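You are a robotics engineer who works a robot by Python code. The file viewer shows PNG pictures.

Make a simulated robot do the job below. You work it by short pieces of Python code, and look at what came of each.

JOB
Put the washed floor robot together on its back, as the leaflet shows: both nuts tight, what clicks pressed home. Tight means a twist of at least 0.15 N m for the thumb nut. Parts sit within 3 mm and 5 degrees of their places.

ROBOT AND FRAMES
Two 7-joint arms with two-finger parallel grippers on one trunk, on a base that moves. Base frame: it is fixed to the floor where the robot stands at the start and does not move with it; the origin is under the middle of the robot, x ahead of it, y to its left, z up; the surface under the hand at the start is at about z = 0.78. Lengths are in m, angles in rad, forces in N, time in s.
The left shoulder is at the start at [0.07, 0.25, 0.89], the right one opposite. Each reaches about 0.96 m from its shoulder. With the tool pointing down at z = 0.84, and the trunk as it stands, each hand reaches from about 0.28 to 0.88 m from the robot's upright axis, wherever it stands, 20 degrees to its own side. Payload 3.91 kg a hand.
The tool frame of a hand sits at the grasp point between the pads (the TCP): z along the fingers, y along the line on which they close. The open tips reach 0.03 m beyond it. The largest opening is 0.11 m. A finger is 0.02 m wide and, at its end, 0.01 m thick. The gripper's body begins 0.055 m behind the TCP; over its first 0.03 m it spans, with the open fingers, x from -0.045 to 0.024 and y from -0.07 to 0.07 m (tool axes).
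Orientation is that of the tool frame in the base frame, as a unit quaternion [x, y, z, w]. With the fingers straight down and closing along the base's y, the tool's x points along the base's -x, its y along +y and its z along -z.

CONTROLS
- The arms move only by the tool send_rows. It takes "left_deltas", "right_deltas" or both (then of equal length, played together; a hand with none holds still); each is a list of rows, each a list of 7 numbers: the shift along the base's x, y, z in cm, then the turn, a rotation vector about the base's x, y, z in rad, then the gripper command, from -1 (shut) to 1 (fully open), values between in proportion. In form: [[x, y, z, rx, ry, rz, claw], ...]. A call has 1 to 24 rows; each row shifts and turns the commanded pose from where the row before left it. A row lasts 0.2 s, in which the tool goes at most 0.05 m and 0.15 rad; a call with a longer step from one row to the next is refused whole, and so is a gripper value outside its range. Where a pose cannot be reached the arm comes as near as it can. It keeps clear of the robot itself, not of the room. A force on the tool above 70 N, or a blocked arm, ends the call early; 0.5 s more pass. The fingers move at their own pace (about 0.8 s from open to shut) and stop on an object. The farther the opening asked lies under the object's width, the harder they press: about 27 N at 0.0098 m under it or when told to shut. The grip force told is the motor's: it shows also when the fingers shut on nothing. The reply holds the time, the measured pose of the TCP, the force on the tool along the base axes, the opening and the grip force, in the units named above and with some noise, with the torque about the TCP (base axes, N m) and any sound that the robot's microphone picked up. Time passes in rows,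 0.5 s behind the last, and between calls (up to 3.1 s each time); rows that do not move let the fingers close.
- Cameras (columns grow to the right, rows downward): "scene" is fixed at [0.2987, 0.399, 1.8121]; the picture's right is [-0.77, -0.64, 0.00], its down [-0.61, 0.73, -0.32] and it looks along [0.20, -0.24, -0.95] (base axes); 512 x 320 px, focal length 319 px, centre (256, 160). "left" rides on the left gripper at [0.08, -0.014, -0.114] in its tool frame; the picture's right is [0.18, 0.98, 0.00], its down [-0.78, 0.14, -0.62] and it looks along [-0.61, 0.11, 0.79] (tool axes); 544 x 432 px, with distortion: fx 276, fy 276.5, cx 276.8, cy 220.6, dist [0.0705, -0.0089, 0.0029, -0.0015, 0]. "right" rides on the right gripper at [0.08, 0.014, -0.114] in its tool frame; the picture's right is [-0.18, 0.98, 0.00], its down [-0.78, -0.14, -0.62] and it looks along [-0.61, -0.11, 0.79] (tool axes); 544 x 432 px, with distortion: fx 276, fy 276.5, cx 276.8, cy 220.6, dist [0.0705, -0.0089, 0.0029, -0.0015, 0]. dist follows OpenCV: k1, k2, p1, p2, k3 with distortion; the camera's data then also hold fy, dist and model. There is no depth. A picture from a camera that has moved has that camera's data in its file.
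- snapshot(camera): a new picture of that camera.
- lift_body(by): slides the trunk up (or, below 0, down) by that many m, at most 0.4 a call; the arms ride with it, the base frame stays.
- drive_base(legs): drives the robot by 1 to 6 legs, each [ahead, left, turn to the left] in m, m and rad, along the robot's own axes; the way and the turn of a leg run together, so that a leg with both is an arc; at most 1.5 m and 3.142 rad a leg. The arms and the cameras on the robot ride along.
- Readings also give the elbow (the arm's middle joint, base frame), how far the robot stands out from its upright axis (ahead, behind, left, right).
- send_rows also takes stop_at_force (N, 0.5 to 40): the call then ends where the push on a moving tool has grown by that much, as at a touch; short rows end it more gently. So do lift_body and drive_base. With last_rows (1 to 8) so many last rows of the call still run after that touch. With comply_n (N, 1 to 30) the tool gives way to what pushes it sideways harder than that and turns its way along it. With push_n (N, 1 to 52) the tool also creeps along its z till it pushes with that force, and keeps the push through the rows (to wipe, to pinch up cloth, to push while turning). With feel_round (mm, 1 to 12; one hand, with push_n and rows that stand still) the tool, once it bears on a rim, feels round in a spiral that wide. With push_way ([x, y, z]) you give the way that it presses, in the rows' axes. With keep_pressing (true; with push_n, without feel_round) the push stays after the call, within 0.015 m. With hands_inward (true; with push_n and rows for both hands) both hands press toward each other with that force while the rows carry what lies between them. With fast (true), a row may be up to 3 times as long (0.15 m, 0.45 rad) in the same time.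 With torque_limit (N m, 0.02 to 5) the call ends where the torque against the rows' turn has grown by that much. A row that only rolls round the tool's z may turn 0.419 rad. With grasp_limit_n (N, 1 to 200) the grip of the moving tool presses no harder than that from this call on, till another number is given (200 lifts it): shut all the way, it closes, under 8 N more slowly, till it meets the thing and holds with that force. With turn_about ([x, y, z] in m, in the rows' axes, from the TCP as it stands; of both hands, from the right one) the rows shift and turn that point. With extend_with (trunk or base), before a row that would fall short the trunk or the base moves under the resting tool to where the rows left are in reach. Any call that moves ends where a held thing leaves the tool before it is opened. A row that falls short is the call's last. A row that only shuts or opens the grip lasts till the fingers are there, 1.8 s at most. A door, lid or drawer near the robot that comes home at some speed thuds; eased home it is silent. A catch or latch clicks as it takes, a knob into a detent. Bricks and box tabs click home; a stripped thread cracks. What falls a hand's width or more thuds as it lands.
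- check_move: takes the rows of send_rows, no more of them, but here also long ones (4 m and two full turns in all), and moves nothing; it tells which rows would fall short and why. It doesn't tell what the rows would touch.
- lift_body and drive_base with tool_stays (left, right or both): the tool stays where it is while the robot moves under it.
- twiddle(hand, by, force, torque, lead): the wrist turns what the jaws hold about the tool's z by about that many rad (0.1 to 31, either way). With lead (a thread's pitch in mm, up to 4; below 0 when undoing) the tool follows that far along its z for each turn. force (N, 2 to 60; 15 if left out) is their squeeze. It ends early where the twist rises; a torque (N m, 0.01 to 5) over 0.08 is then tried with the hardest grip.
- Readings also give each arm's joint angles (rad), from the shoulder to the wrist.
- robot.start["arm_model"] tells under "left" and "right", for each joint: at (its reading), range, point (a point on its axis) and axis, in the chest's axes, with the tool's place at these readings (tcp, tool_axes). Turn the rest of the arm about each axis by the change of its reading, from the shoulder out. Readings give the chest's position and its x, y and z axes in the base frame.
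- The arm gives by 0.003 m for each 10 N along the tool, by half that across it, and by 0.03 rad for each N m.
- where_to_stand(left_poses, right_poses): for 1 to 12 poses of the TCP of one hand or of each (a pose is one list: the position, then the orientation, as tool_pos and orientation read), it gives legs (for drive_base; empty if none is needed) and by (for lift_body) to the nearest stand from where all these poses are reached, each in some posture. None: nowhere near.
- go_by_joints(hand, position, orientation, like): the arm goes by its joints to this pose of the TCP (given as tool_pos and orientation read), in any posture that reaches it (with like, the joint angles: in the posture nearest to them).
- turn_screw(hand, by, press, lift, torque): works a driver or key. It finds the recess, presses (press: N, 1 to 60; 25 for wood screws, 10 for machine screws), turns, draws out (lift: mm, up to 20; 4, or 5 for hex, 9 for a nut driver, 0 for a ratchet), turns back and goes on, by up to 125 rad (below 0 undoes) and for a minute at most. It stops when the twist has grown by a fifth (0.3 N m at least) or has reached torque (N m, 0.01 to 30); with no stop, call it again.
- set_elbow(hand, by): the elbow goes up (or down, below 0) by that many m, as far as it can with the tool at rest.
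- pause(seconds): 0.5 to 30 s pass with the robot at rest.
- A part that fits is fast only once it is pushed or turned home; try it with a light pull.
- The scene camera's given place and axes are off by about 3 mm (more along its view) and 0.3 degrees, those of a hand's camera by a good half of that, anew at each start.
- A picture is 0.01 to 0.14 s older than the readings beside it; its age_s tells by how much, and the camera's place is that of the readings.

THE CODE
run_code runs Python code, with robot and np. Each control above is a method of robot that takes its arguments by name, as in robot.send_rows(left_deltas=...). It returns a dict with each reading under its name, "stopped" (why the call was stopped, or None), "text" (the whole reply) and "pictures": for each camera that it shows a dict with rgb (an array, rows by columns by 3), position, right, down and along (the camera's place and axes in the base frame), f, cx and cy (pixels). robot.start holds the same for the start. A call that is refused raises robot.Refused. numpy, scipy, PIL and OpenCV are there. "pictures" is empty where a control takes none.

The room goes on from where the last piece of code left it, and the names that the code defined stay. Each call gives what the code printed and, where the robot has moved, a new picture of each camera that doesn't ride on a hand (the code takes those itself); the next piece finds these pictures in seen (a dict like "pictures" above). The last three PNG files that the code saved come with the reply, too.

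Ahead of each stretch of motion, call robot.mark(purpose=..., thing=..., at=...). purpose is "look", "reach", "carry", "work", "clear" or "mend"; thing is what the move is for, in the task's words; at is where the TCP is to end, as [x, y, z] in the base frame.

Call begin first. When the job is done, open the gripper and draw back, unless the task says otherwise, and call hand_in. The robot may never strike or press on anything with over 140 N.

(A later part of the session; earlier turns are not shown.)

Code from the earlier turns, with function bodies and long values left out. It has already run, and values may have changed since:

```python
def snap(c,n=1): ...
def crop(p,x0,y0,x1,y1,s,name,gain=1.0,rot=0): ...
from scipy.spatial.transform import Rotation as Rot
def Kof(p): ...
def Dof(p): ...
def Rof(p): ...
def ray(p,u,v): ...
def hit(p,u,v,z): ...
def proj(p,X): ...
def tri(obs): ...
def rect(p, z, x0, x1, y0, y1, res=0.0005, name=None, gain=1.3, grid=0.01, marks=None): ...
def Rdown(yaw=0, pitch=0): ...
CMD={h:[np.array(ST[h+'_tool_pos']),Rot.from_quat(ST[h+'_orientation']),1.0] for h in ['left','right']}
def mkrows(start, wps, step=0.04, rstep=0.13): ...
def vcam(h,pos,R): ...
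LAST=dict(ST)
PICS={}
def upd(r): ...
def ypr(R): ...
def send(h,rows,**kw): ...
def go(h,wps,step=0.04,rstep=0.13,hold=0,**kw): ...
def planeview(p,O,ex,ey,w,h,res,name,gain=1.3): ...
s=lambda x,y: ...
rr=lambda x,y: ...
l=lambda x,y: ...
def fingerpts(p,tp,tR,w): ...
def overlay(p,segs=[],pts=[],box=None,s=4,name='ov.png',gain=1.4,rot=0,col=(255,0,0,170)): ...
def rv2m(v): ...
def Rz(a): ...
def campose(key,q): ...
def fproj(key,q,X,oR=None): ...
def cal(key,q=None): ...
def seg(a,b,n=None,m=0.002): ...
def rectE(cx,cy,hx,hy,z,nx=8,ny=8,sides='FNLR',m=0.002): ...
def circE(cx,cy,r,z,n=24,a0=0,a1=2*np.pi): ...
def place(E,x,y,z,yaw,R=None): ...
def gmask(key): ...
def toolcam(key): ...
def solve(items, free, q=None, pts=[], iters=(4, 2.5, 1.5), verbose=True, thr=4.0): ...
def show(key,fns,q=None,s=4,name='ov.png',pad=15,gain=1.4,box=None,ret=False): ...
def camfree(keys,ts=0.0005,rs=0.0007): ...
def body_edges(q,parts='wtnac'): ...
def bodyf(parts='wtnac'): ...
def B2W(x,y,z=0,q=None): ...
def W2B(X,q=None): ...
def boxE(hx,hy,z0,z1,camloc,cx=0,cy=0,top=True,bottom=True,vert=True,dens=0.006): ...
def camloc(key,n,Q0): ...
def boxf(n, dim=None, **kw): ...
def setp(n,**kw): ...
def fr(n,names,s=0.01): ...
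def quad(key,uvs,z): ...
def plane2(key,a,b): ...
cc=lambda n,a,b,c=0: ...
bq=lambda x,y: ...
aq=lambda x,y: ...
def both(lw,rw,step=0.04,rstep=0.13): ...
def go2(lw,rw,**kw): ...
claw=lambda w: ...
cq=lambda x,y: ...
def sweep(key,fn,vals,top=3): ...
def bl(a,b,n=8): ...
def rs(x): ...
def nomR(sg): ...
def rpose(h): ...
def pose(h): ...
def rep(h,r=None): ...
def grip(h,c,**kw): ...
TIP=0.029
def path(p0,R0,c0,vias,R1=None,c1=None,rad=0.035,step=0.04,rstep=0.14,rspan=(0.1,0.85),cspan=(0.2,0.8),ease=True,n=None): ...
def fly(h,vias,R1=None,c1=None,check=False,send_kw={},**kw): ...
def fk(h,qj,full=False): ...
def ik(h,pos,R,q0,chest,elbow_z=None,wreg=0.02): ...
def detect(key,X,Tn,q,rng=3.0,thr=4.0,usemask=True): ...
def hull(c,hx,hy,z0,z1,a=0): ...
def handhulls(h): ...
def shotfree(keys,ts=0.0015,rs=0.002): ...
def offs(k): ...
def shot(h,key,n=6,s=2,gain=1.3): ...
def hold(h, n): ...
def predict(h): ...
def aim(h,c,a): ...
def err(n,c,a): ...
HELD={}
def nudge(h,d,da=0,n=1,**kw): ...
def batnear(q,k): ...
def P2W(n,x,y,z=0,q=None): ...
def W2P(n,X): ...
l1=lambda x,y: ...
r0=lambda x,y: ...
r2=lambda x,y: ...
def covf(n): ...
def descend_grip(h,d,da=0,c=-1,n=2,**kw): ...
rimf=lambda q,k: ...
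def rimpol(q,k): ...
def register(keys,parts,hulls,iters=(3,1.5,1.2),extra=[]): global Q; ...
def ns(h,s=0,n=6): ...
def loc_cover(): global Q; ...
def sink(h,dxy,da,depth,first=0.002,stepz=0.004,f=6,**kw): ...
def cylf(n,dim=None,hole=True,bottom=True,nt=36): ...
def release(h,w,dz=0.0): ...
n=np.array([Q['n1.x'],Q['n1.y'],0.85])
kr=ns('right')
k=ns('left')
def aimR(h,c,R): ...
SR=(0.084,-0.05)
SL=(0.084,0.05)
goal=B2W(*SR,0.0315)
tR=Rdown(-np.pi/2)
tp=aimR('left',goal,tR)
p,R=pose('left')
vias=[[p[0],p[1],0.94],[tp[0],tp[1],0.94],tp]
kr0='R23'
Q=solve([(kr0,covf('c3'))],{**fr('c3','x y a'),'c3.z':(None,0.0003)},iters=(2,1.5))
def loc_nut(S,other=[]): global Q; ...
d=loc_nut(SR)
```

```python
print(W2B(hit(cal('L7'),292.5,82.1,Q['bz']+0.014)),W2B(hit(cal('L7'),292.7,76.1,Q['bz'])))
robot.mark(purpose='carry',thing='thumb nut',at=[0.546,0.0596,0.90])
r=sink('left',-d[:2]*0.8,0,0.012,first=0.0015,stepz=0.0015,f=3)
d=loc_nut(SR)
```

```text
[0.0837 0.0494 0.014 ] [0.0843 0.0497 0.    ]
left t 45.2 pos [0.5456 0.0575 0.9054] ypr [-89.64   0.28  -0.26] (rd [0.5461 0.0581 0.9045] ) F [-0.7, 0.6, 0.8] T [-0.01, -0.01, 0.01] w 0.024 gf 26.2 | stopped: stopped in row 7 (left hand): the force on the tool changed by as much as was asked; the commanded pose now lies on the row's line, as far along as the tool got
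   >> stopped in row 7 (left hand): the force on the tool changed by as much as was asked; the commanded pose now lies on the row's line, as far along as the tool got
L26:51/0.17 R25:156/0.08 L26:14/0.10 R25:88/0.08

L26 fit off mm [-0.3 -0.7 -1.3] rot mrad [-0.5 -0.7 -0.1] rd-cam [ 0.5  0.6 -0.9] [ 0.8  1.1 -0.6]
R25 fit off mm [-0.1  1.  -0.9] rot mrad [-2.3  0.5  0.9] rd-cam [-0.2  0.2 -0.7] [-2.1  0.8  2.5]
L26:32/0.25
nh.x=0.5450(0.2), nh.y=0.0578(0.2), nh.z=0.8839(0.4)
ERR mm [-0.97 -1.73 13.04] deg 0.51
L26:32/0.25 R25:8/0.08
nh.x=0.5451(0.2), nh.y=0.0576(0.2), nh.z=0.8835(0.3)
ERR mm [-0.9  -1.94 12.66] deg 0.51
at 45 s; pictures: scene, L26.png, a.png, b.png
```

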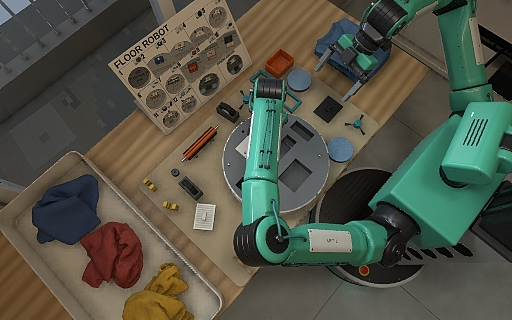

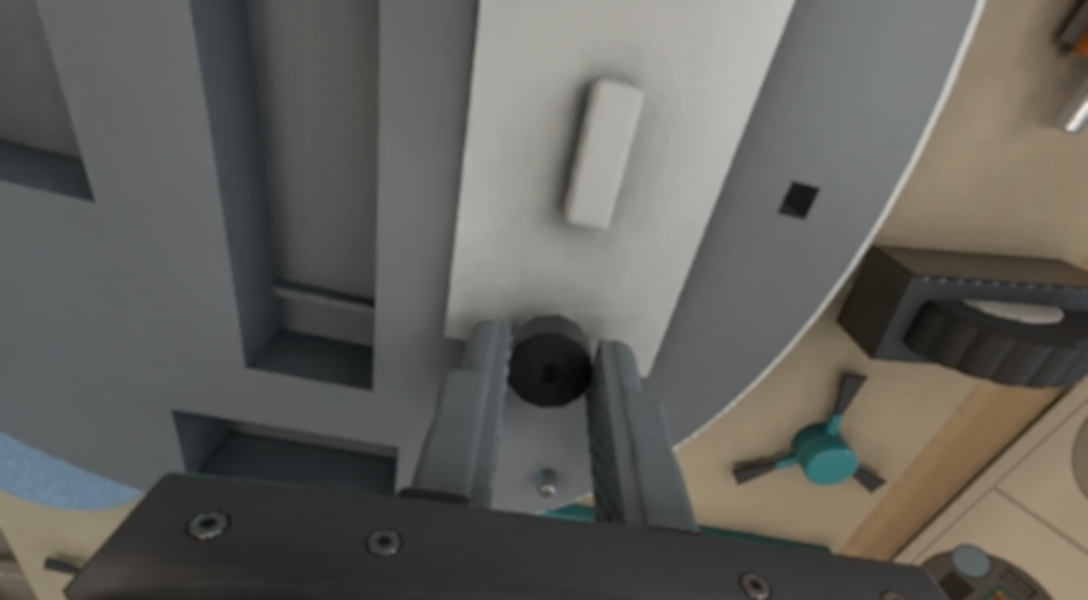

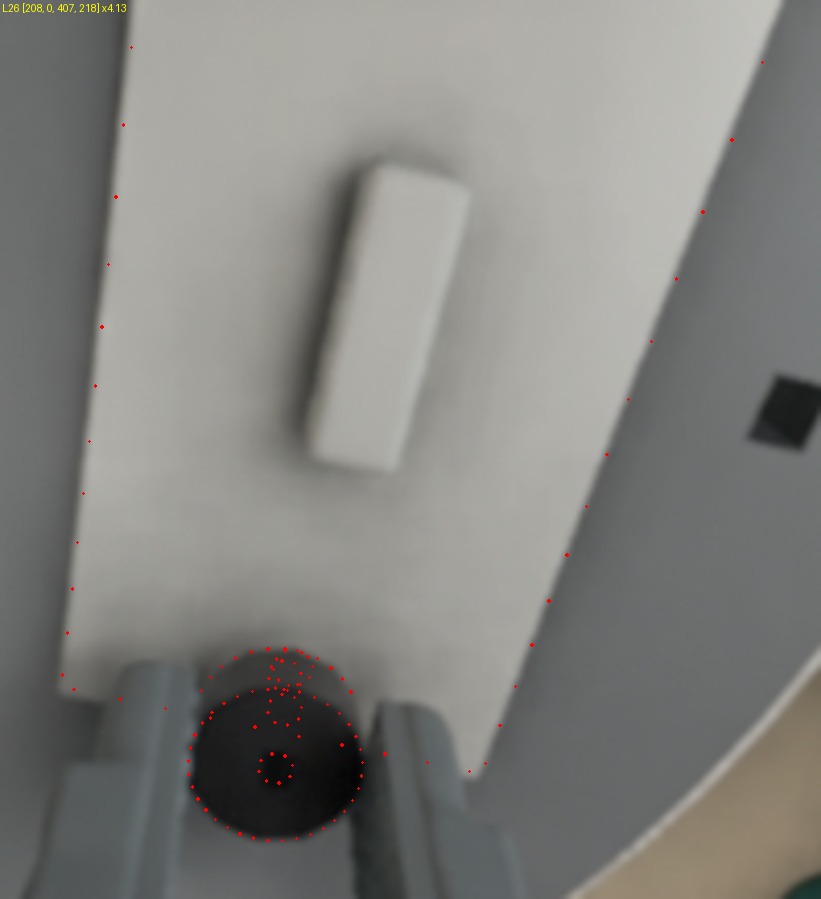

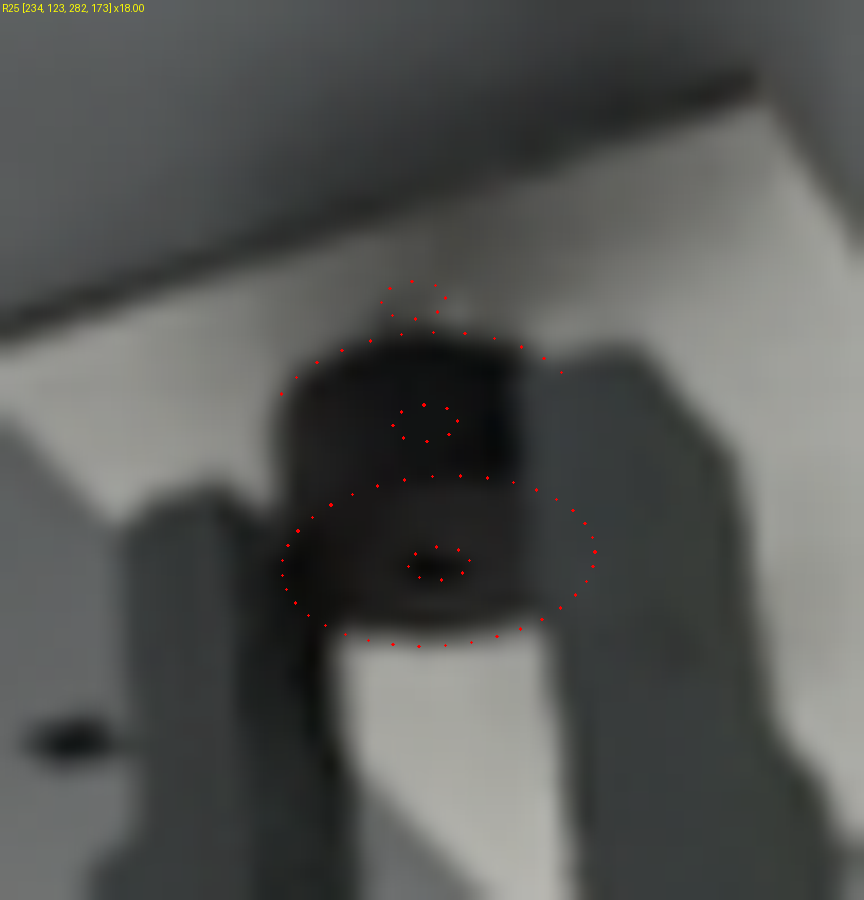

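```python
robot.mark(purpose='work',thing='thumb nut',at=[0.546,0.0596,0.902])
r=nudge('left',[0.0006,0.0013,0.0])
d=loc_nut(SR)
```

```text
left t 45.5 pos [0.5462 0.0576 0.903 ] ypr [-89.72   0.27  -0.28] (rd [0.5465 0.0593 0.9029] ) F [0.2, -0.4, 0.5] T [0.01, -0.01, -0.01] w 0.024 gf 27.3 | stopped: None
L27:51/0.18 R26:156/0.08 L27:15/0.17 R26:88/0.08

L27 fit off mm [-0.7  0.   1.2] rot mrad [-0.1 -0.6  0.4] rd-cam [ 0.3  1.7 -0.1] [0.9 0.8 0.8]
R26 fit off mm [-0.1  0.9 -0.9] rot mrad [-2.3  0.6  0.9] rd-cam [-0.2  0.2 -0.7] [-2.   1.   2.5]
L27:32/0.24
nh.x=0.5453(0.2), nh.y=0.0587(0.2), nh.z=0.8838(0.4)
ERR mm [-0.7  -0.89 12.97] deg 0.43
L27:32/0.23 R26:6/0.12
nh.x=0.5453(0.2), nh.y=0.0585(0.2), nh.z=0.8835(0.3)
ERR mm [-0.65 -1.07 12.68] deg 0.43
at 46 s; pictures: scene, L27.png, a.png, b.png
```

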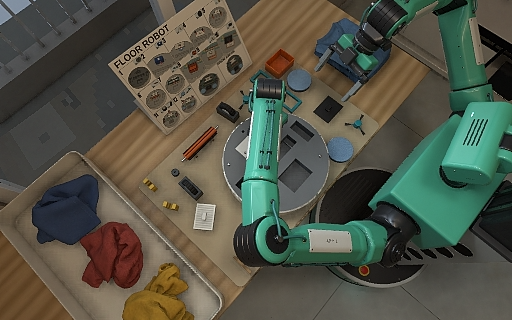

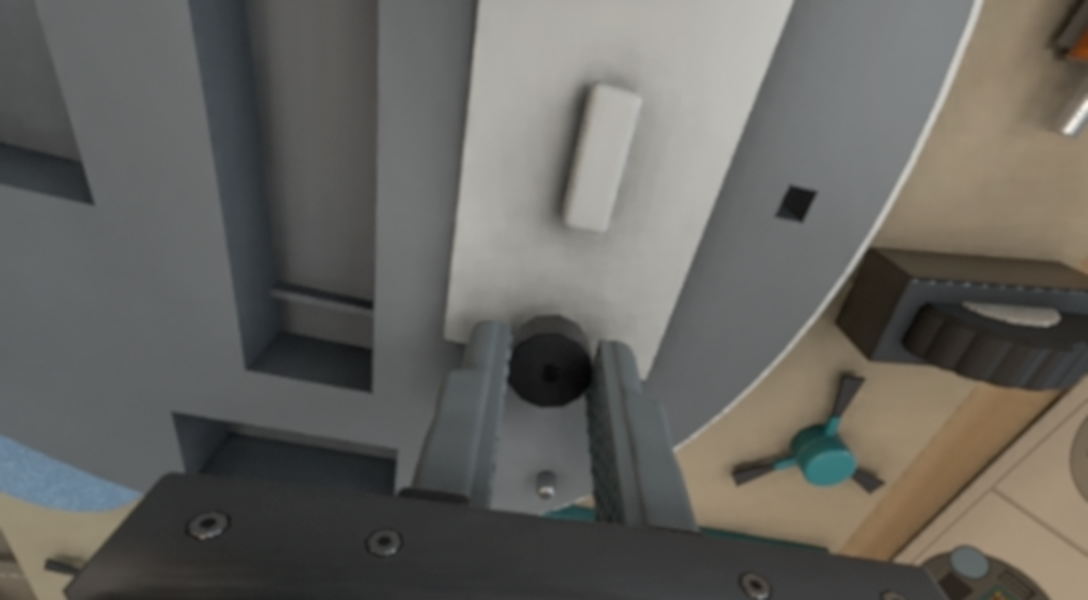

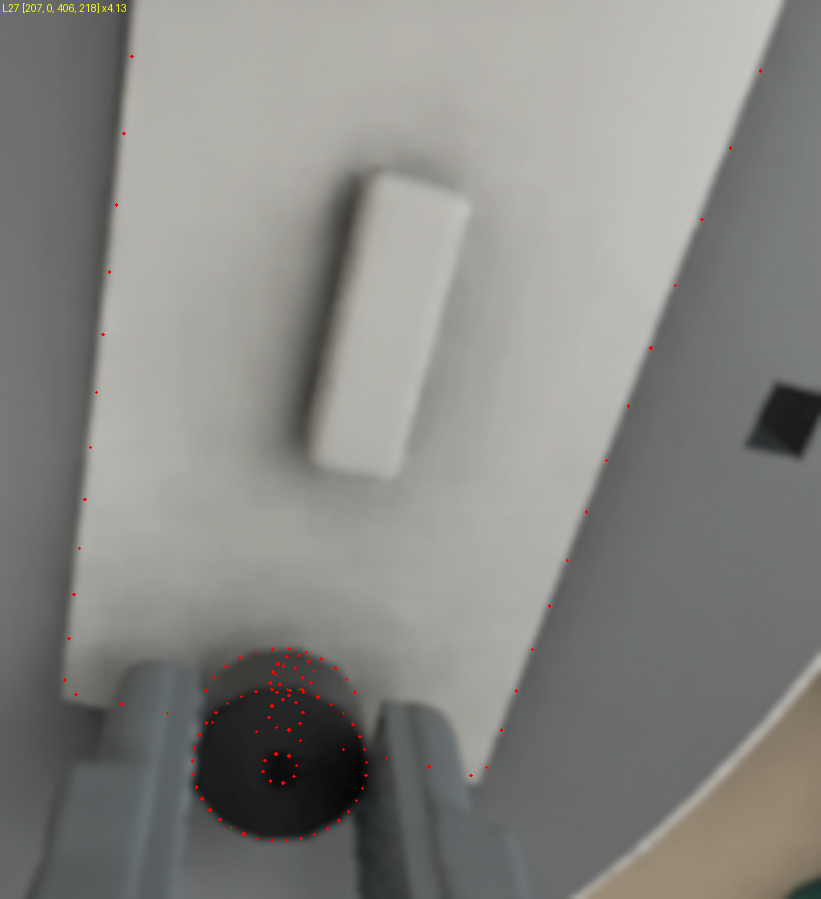

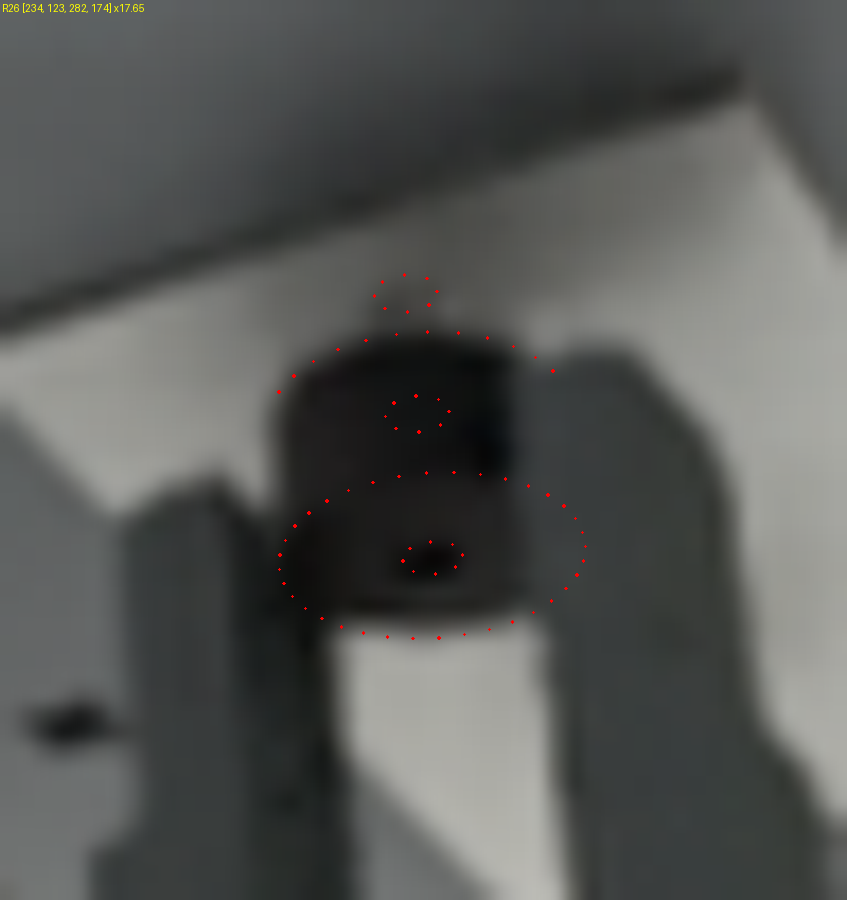

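```python
r=send('left',[[0.06,0.09,0,0,0,0,-1]]+[[0,0,0,0,0,0,-1]]*4,push_n=5)
print(LAST.get('left_mean force'))
d=loc_nut(SR)
```

```text
left t 46.7 pos [0.5467 0.0582 0.896 ] ypr [-89.7    0.15  -0.31] (rd [0.5465 0.0604 0.8951] ) F [-0.9, 0.0, 3.0] T [0.01, 0.0, -0.02] w 0.024 gf 26.9 | stopped: None
[-0.05, -0.03, 0.14]
L28:49/0.18 R27:156/0.08 L28:13/0.17 R27:86/0.07

L28 fit off mm [-0.7  0.8 -0.4] rot mrad [ 0.3 -1.2  0. ] rd-cam [-0.2  2.2 -0.9] [3.  0.2 0.4]
R27 fit off mm [-0.2  1.  -1.1] rot mrad [-2.1  0.7  0.5] rd-cam [-0.1  0.2 -0.7] [-2.   1.4  2.4]
L28:34/0.27
nh.x=0.5457(0.2), nh.y=0.0601(0.2), nh.z=0.8754(0.4)
ERR mm [-0.24  0.55  4.59] deg 0.45
L28:35/0.30 R27:6/0.24
nh.x=0.5458(0.2), nh.y=0.0598(0.2), nh.z=0.8749(0.4)
ERR mm [-0.17  0.28  4.02] deg 0.45
at 47 s; pictures: scene, L28.png, a.png, b.png
```

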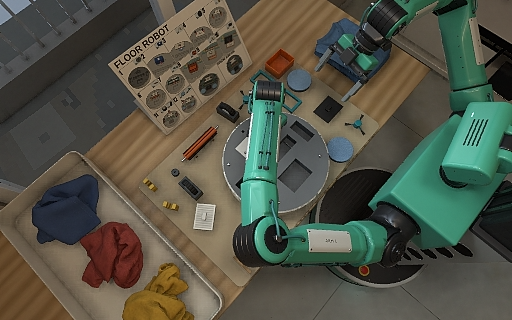

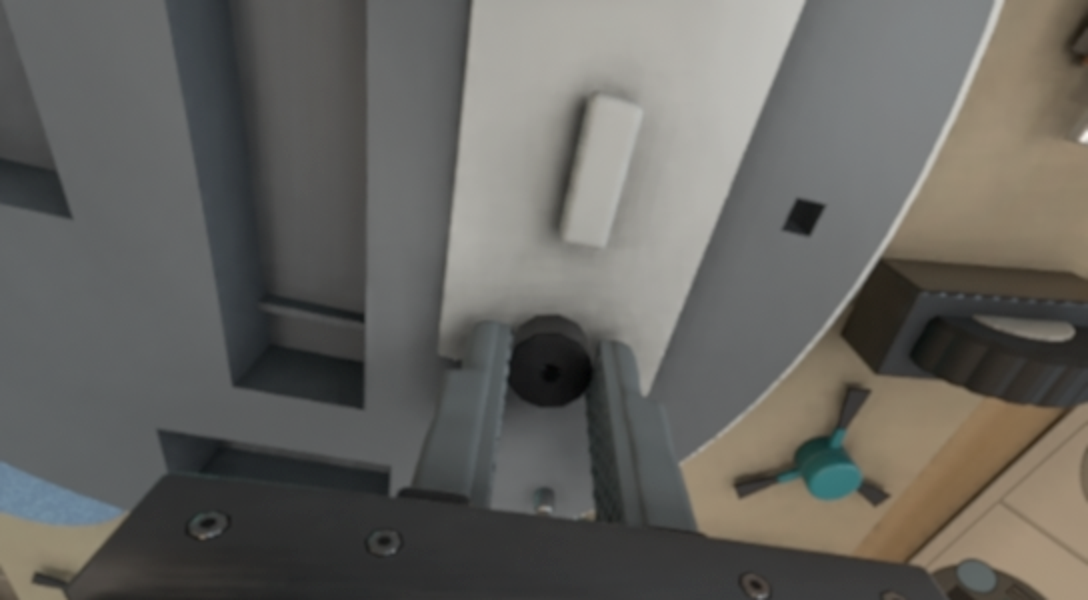

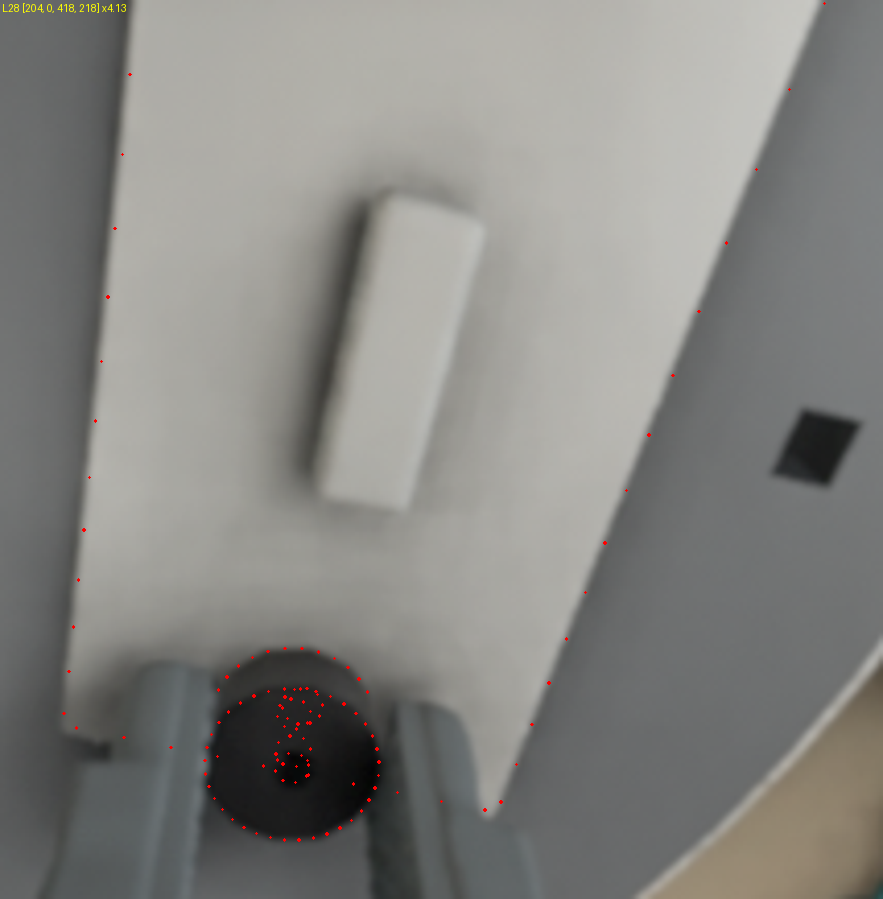

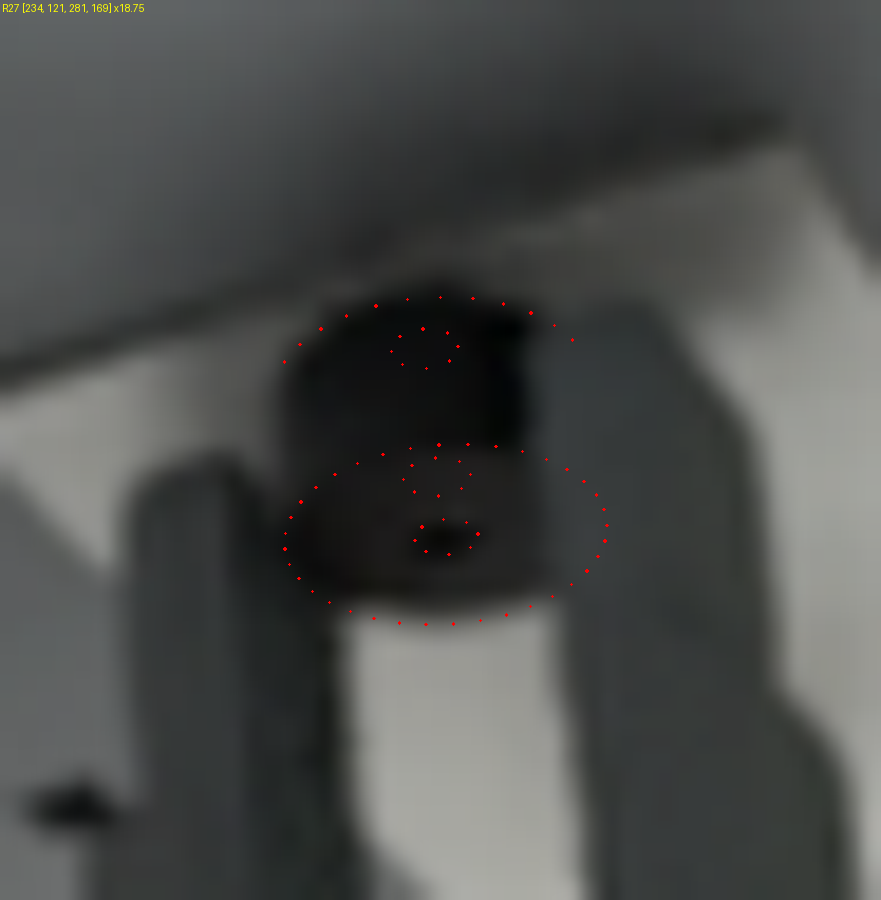

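```python
robot.mark(purpose='work',thing='thumb nut',at=[0.546,0.0596,0.891])
r=robot.twiddle(hand='left',by=31,force=15,torque=0.22,lead=0.8);upd(r);rep('left',r)
print(LAST['left_joint angles'])
kl,kr=ns('left',2),ns('right');crop(PICS[kr],220,110,340,210,8,'a.png',1.5)
```

```text
left t 119.6 pos [0.5472 0.0609 0.8942] ypr [-84.51   0.44  -0.14] (rd [0.5468 0.0599 0.8939] ) F [-0.4, -0.7, 0.6] T [-0.02, -0.01, 0.0] w 0.0376 gf 0.0 | stopped: the twist at the wrist rose to the torque asked for
   >> fingers rolled: 19.705 / strokes: 9 / stopped: the twist at the wrist rose to the torque asked for
[-0.672, 2.503, 0.888, 1.813, 2.225, -1.395, -0.546]
at 120 s; pictures: scene, L29.png, a.png
```

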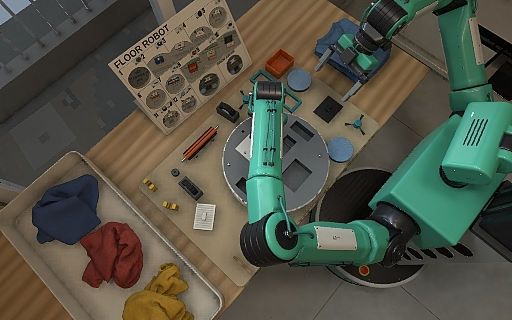

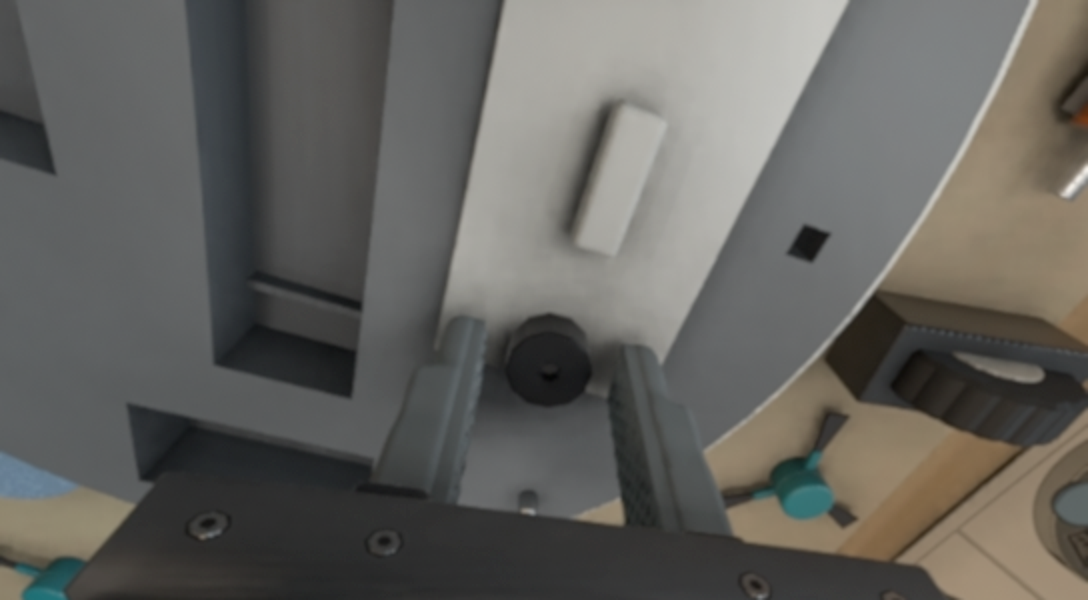

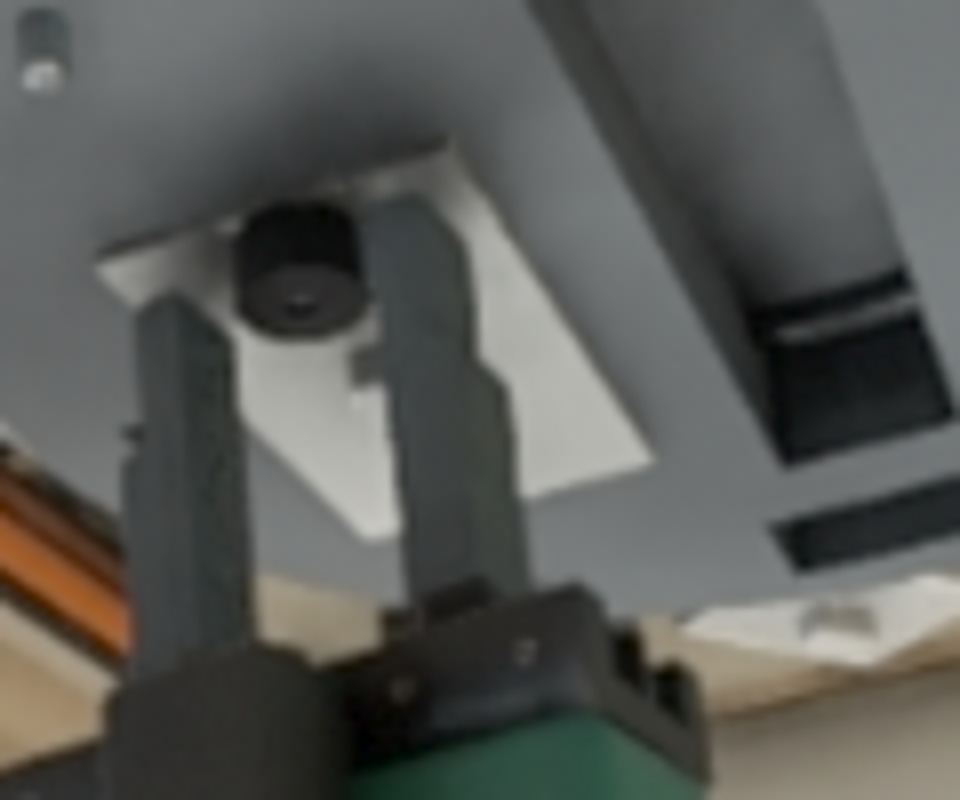

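```python
hh=handhulls('left');hc=[hull(B2W(0.084,0),0.035,0.062,0,0.004,Q['ba'])];c=B2W(*SR,0.016);hb=[hull(c,0.012,0.012,-0.012,0)]
register([kl,kr],'wtnc',{kl:hb+hc,kr:hb+hh+hc})
setp('nr',x=c[0],y=c[1],z=c[2],a=0)
Q=solve([(kl,cylf('nr','nut')),(kr,cylf('nr','nut',hole=False,bottom=False))],fr('nr','x y z'),iters=(3,1.5,1.5));err('nr',B2W(*SR,0.0),0)
Q=solve([(kl,covf('c3'),hb),(kr,covf('c3'),hb+hh)],fr('c3','x y z a'),iters=(2,1.5));err('c3',B2W(0.084,0,0.0),Q['ba'])
show(kl,[cylf('nr','nut')],s=0,name='a.png');show(kr,[cylf('nr','nut')],s=0,name='b.png');
```

```text
L29:46/0.18 R28:156/0.08 L29:13/0.17 R28:85/0.08

L29 fit off mm [-1.1 -1.6 -0.2] rot mrad [-0.7 -1.3 -0.1] rd-cam [-0.4 -1.  -0.3] [ 2.4  1.5 -1.1]
R28 fit off mm [-0.3  1.1 -1. ] rot mrad [-2.3  0.4  0.8] rd-cam [-0.2  0.2 -0.8] [-2.   1.   2.5]
L29:46/0.31 R28:34/0.13
nr.x=0.5459(0.1), nr.y=0.0598(0.1), nr.z=0.8726(0.2)
ERR mm [-0.11  0.24 16.72] deg 0.0
L29:21/0.11 R28:21/0.12
c3.x=0.5488(0.1), c3.y=0.1100(0.5), c3.z=0.8592(0.3), c3.a=-0.0404(3.2)
ERR mm [0.74 0.46 3.4 ] deg 0.0
at 120 s; pictures: a.png, b.png
```

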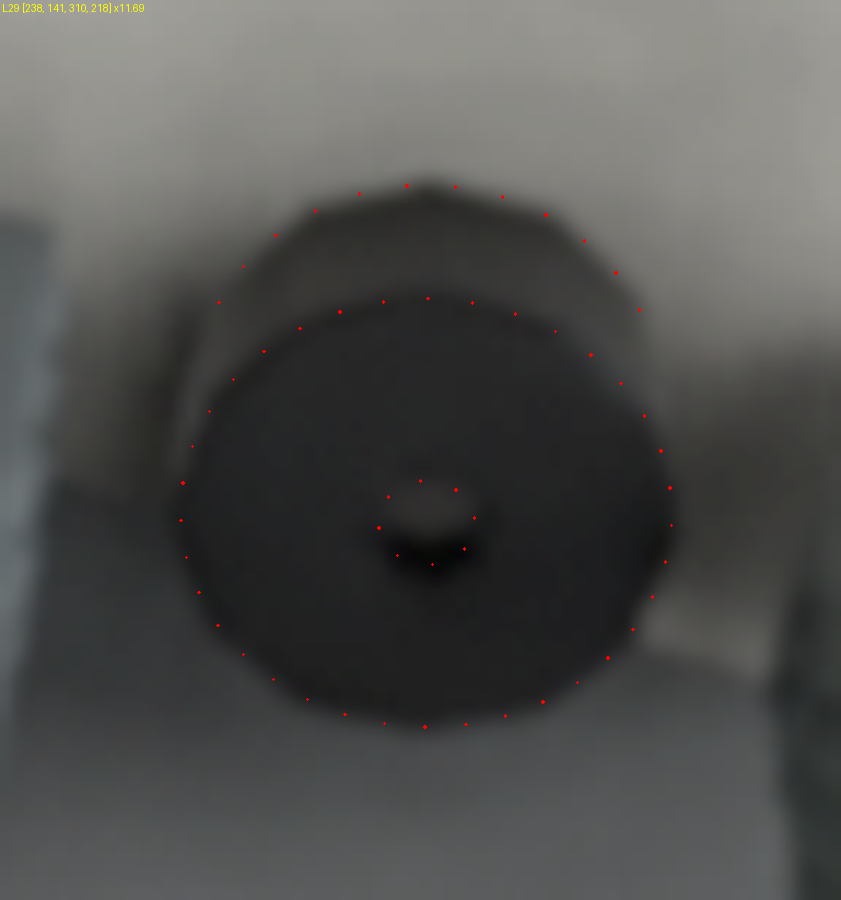

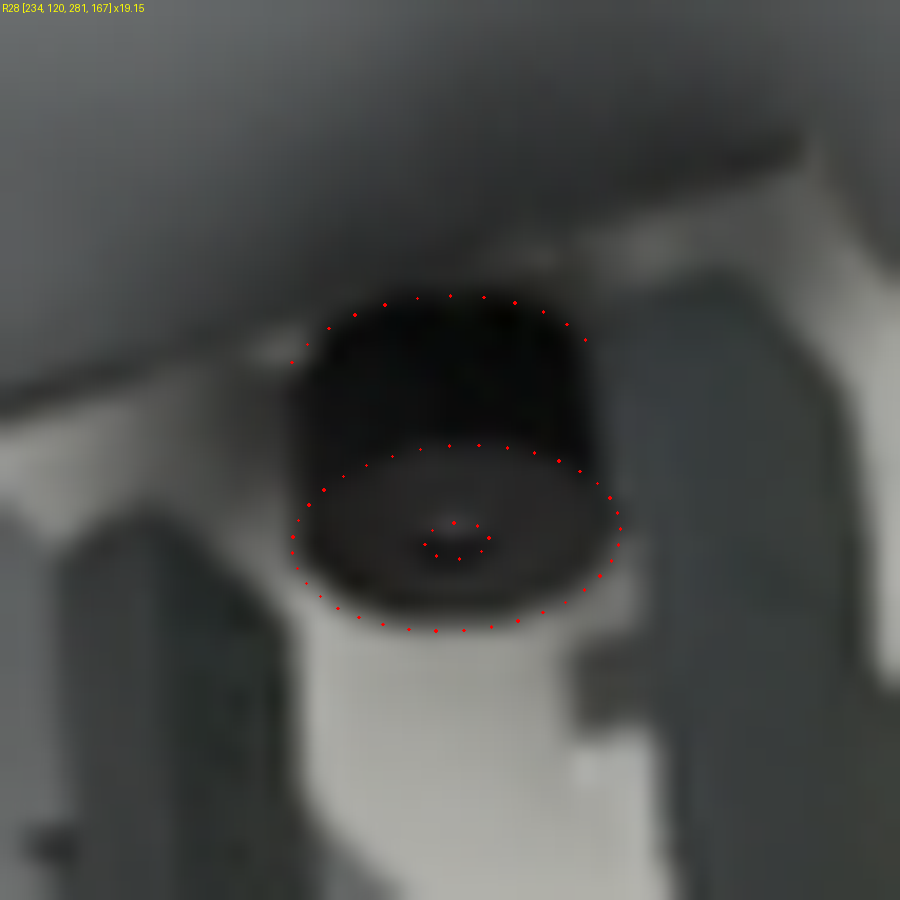

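```python
setp('whl',hx=0.0375,hy=0.0165,h=0.033)
print(quad('S1',[cq(337,513),cq(390,462),cq(515,582),cq(465,634)],0.82))
setp('w1',x=0.616,y=0.3505,z=0.8266,a=-0.02)
Q=solve([(k,boxf('w1','whl')) for k in['S1','R0','L1','L0b']],{**fr('w1','x y z a'),**fr('whl','hx hy h',0.002)},iters=(4,3,2,1.5))
print(quad('L5',[(379,196),(467,186),(0,0),(0,0)],0.826)[0]*0, hit(cal('L5'),467,186,0.826),hit(cal('L5'),394,184,0.826))
setp('w2',x=0.699,y=0.0735,z=0.8266,a=0.03)
Q=solve([(k,boxf('w2','whl')) for k in['S1','R0','L5','R2','L25']],{**fr('w2','x y z a')},iters=(6,4,2,1.5))
show('L1',[boxf('w1','whl')],s=0,name='a.png');show('L5',[boxf('w2','whl')],s=0,name='b.png');
crop(PICS['L1'],464,85,544,175,10,'c.png',1.3)
```

```text
(array([0.617 , 0.3517, 0.82  ]), array([0.0331, 0.0829, 0.0319, 0.0836]), array([-93.0991, 176.9705,  88.1867,  -2.2152]))
S1:60/0.21 R0:20/0.27 L1:46/0.24 L0b:59/0.37
w1.x=0.6193(0.3), w1.y=0.3519(0.2), w1.z=0.8261(0.3), w1.a=-0.0421(4.4), whl.hx=0.0374(0.3), whl.hy=0.0167(0.1), whl.h=0.0322(0.4)
[0. 0. 0.] [0.7407 0.0909 0.826 ] [0.6674 0.0843 0.826 ]
S1:59/0.14 R0:47/0.25 L5:46/0.48 R2:45/0.12 L25:45/0.30
w2.x=0.7074(0.2), w2.y=0.0724(0.1), w2.z=0.8270(0.2), w2.a=0.0800(3.0)
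at 120 s; pictures: a.png, b.png, c.png
```

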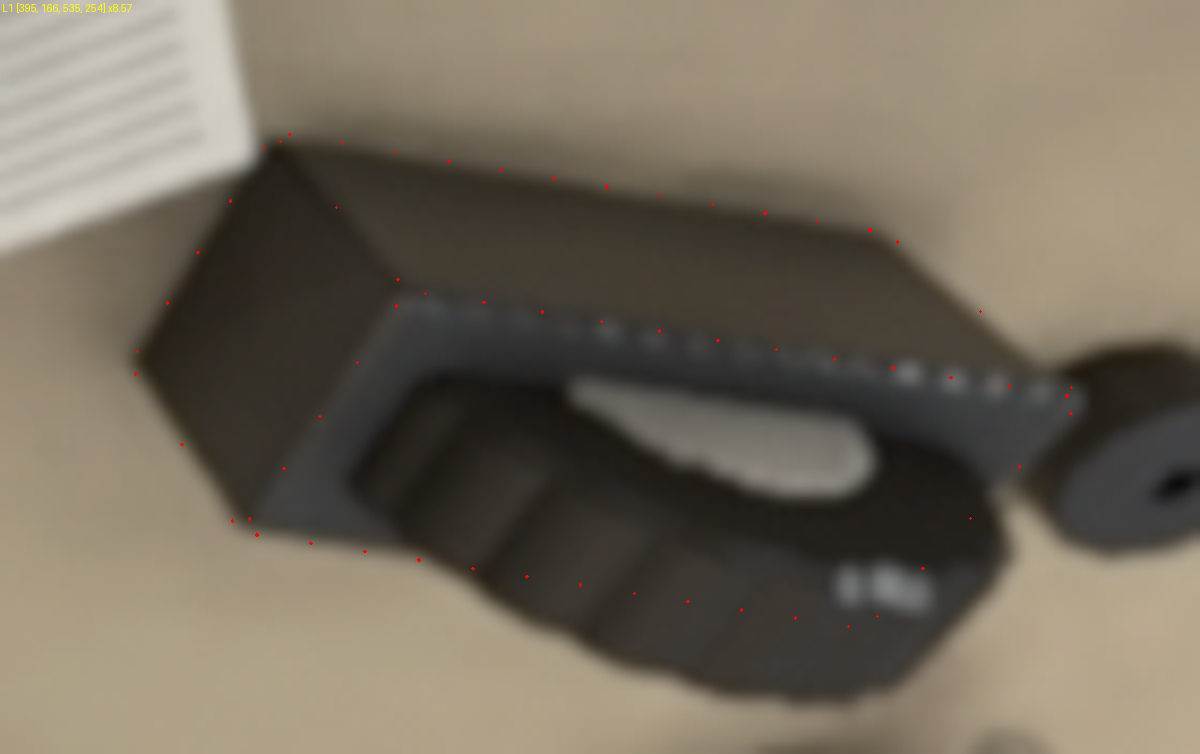

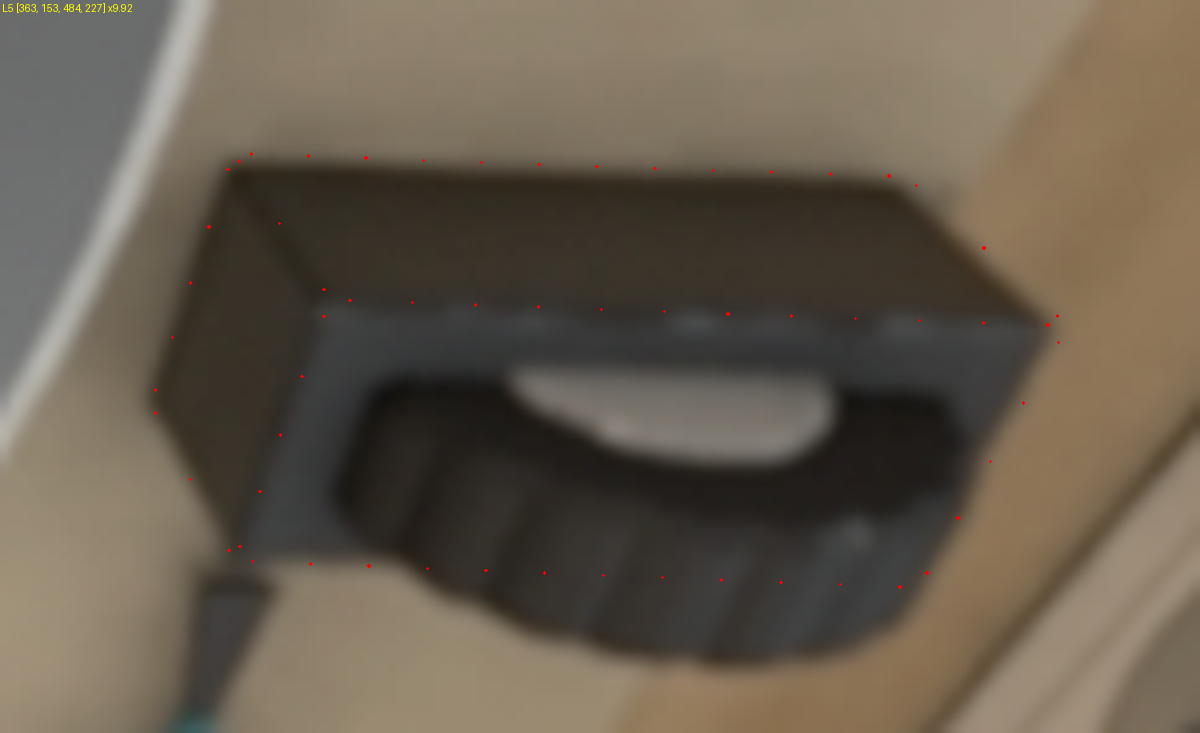

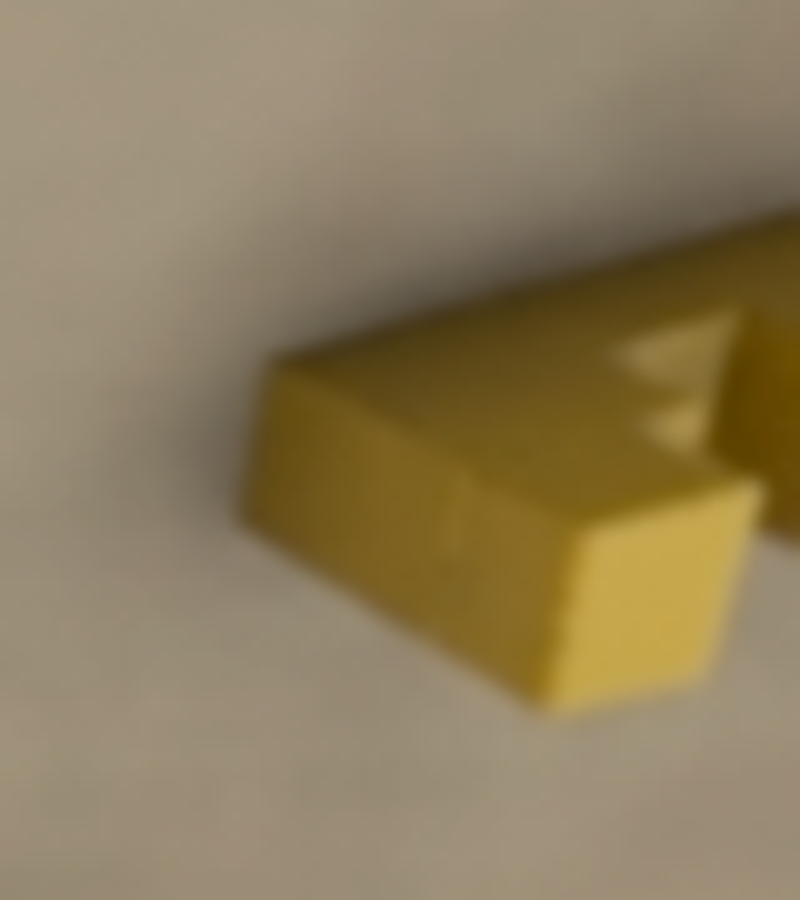

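```python
def fly(h,vias,R1=None,c1=None,check=False,send_kw={},settle=0,start=None,pre=[],**kw):
    p,R=start or pose(h);rows,end=path(p,R,CMD[h][2],vias,R1,c1,**kw)
    rows=list(pre)+rows+[[0,0,0,0,0,0,float(end[2])]]*settle
    txt=robot.check_move(**{h+'_deltas':rows[:24]})['text']
    if check or 'every row is in reach' not in txt:
        print('CHECK',len(rows),txt)
        if not check: raise RuntimeError('not in reach')
        return
    for i in range(0,len(rows),24):
        r=robot.send_rows(**{h+'_deltas':rows[i:i+24]},**send_kw);upd(r)
        if r['stopped']: break
    rep(h,r);CMD[h]=end;return r
def tpose(k):
    tp,tR=toolcam(k);o,R=campose(k,Q);q0=dict(Q)
    for i in range(3): q0[f'{k}.t{i}']=0;q0[f'{k}.r{i}']=0
    o0,R0_=campose(k,q0);dR=R@R0_.T
    return o+dR@(tp-o0),Rot.from_matrix(dR@tR)
CMD['left'][2]=claw(0.0376)
p,R=tpose(kl);n=np.array([Q['n2.x'],Q['n2.y'],0.853])
vias=[[p[0],p[1],0.94],[n[0],n[1],0.94],n]
robot.mark(purpose='reach',thing='thumb nut',at=n.tolist())
r=fly('left',vias,Rdown(np.radians(-40)),claw(0.040),start=(p,R),settle=1)
k=ns('left',2)
setp('nh',x=Q['n2.x'],y=Q['n2.y'],z=Q['n1.z'],a=0)
Q=solve([(k,cylf('nh','nut'))],{**fr('nh','x y'),'nh.z':(None,0.0007)},iters=(5,2,1.5))
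show(k,[cylf('nh','nut')],s=0,name='b.png');
```

```text
left t 123.0 pos [0.7002 0.3486 0.8526] ypr [-40.17  -0.2   -0.01] (rd [0.7006 0.3483 0.8519] ) F [-0.2, -0.1, 0.6] T [0.06, 0.01, -0.03] w 0.0397 gf 0.0 | stopped: None
L30:53/0.37
nh.x=0.6986(0.3), nh.y=0.3460(0.2), nh.z=0.8069(0.6)
at 123 s; pictures: scene, L30.png, b.png
```

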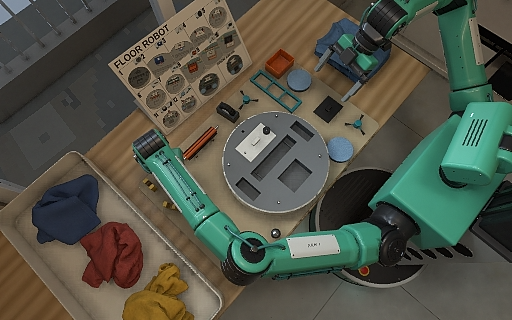

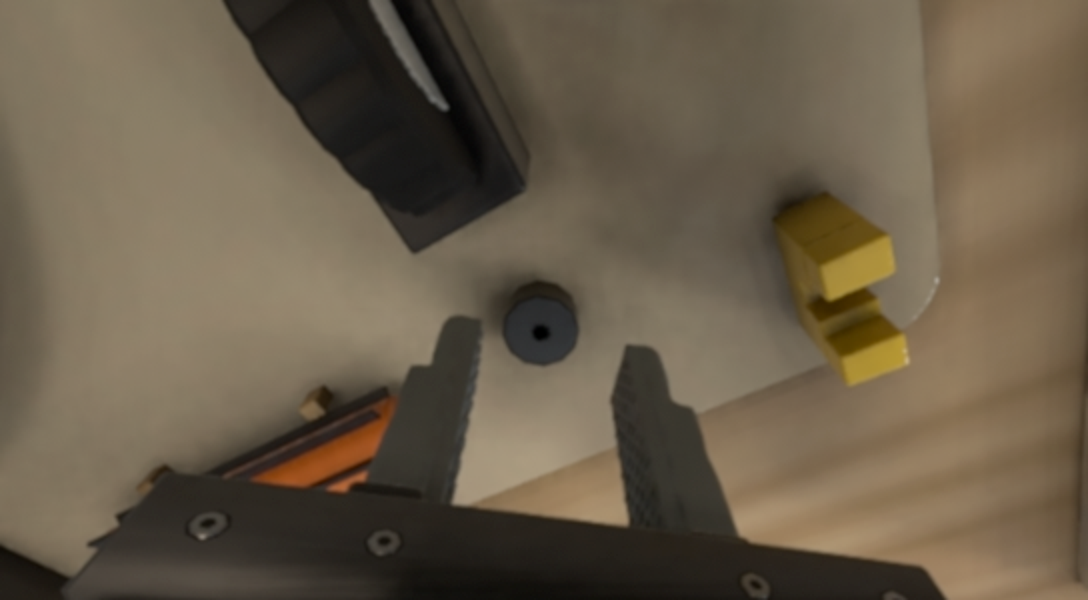

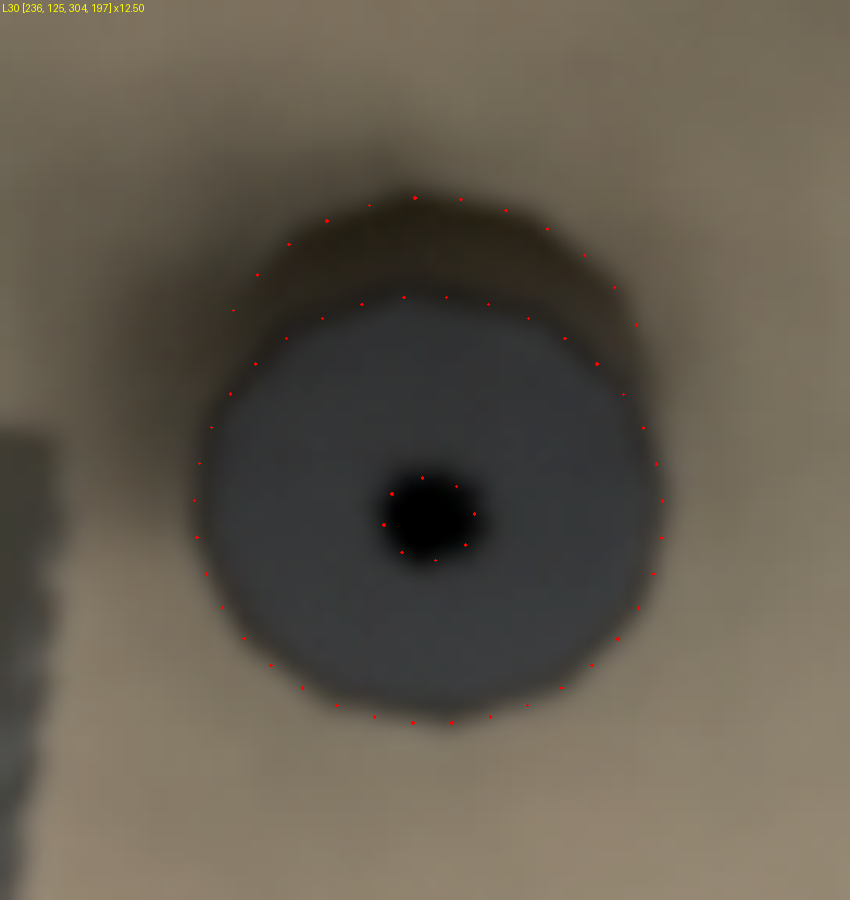

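```python
p,R=pose('left')
robot.mark(purpose='reach',thing='thumb nut',at=[0.6986,0.346,0.827])
r=descend_grip('left',[(Q['nh.x']-p[0])*0.9,(Q['nh.y']-p[1])*0.9,Q['nh.z']-0.0088+TIP-p[2]])
k=ns('left');p,R=pose('left');Q['nut.h']=0.0126;Q['nut.r']=0.012
Q=solve([(k,cylf('nh','nut'))],{**fr('nh','x y'),'nh.z':(0.8068,0.0006)},iters=(4,2,1.5))
hold('left','nh');print(HELD)
show(k,[cylf('nh','nut')],s=0,name='c.png',pad=30);
assert 0.022<LAST['left_gripper_width']<0.026
goal=B2W(*SL,0.0325);tR=Rdown(np.radians(-60));tp=aimR('left',goal,tR)
vias=[[p[0],p[1],0.935],[tp[0],tp[1],0.935],tp]
robot.mark(purpose='carry',thing='thumb nut',at=tp.tolist())
r=fly('left',vias,tR,settle=2,start=(p+[Q['n2.x']-Q['nh.x'],Q['n2.y']-Q['nh.y'],0]*np.array(0),R))
d=loc_nut(SL,[hull(B2W(*SR,0.017),0.012,0.012,-0.013,0)])
```

```text
left t 124.2 pos [0.6995 0.3463 0.828 ] ypr [-40.21  -0.19  -0.11] (rd [0.6986 0.3456 0.8272] ) F [-0.3, -0.7, 0.5] T [0.0, -0.01, -0.01] w 0.0242 gf 26.3 | stopped: None
L31:29/0.26
nh.x=0.7002(0.3), nh.y=0.3458(0.2), nh.z=0.8071(0.5)
{'left': ('nh', array([-0.0008,  0.0001,  0.021 ]), np.float64(0.7018066923155275))}
left t 127.1 pos [0.5487 0.1593 0.9086] ypr [-59.9    0.19   0.04] (rd [0.5472 0.1598 0.9085] ) F [0.9, 0.7, 0.9] T [0.01, 0.01, -0.01] w 0.0242 gf 27.1 | stopped: None
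L32:63/0.18 R29:160/0.08 L32:13/0.08 R29:98/0.08

L32 fit off mm [-1.  -0.8  0.1] rot mrad [ 0.6 -0.6  0.4] rd-cam [-1.5  0.5 -0.1] [ 2.3  0.4 -0. ]
R29 fit off mm [-0.3  1.1 -0.9] rot mrad [-2.3  0.9  0.6] rd-cam [-0.2  0.2 -0.7] [-1.7  1.   2.5]
L32:31/0.24
nh.x=0.5481(0.2), nh.y=0.1582(0.2), nh.z=0.8879(0.4)
ERR mm [-1.96 -1.31 17.05] deg -19.69
L32:31/0.34 R29:3/0.15
nh.x=0.5476(0.2), nh.y=0.1586(0.2), nh.z=0.8889(0.5)
ERR mm [-2.41 -0.84 18.09] deg -19.69
at 127 s; pictures: scene, L32.png, a.png, b.png
```

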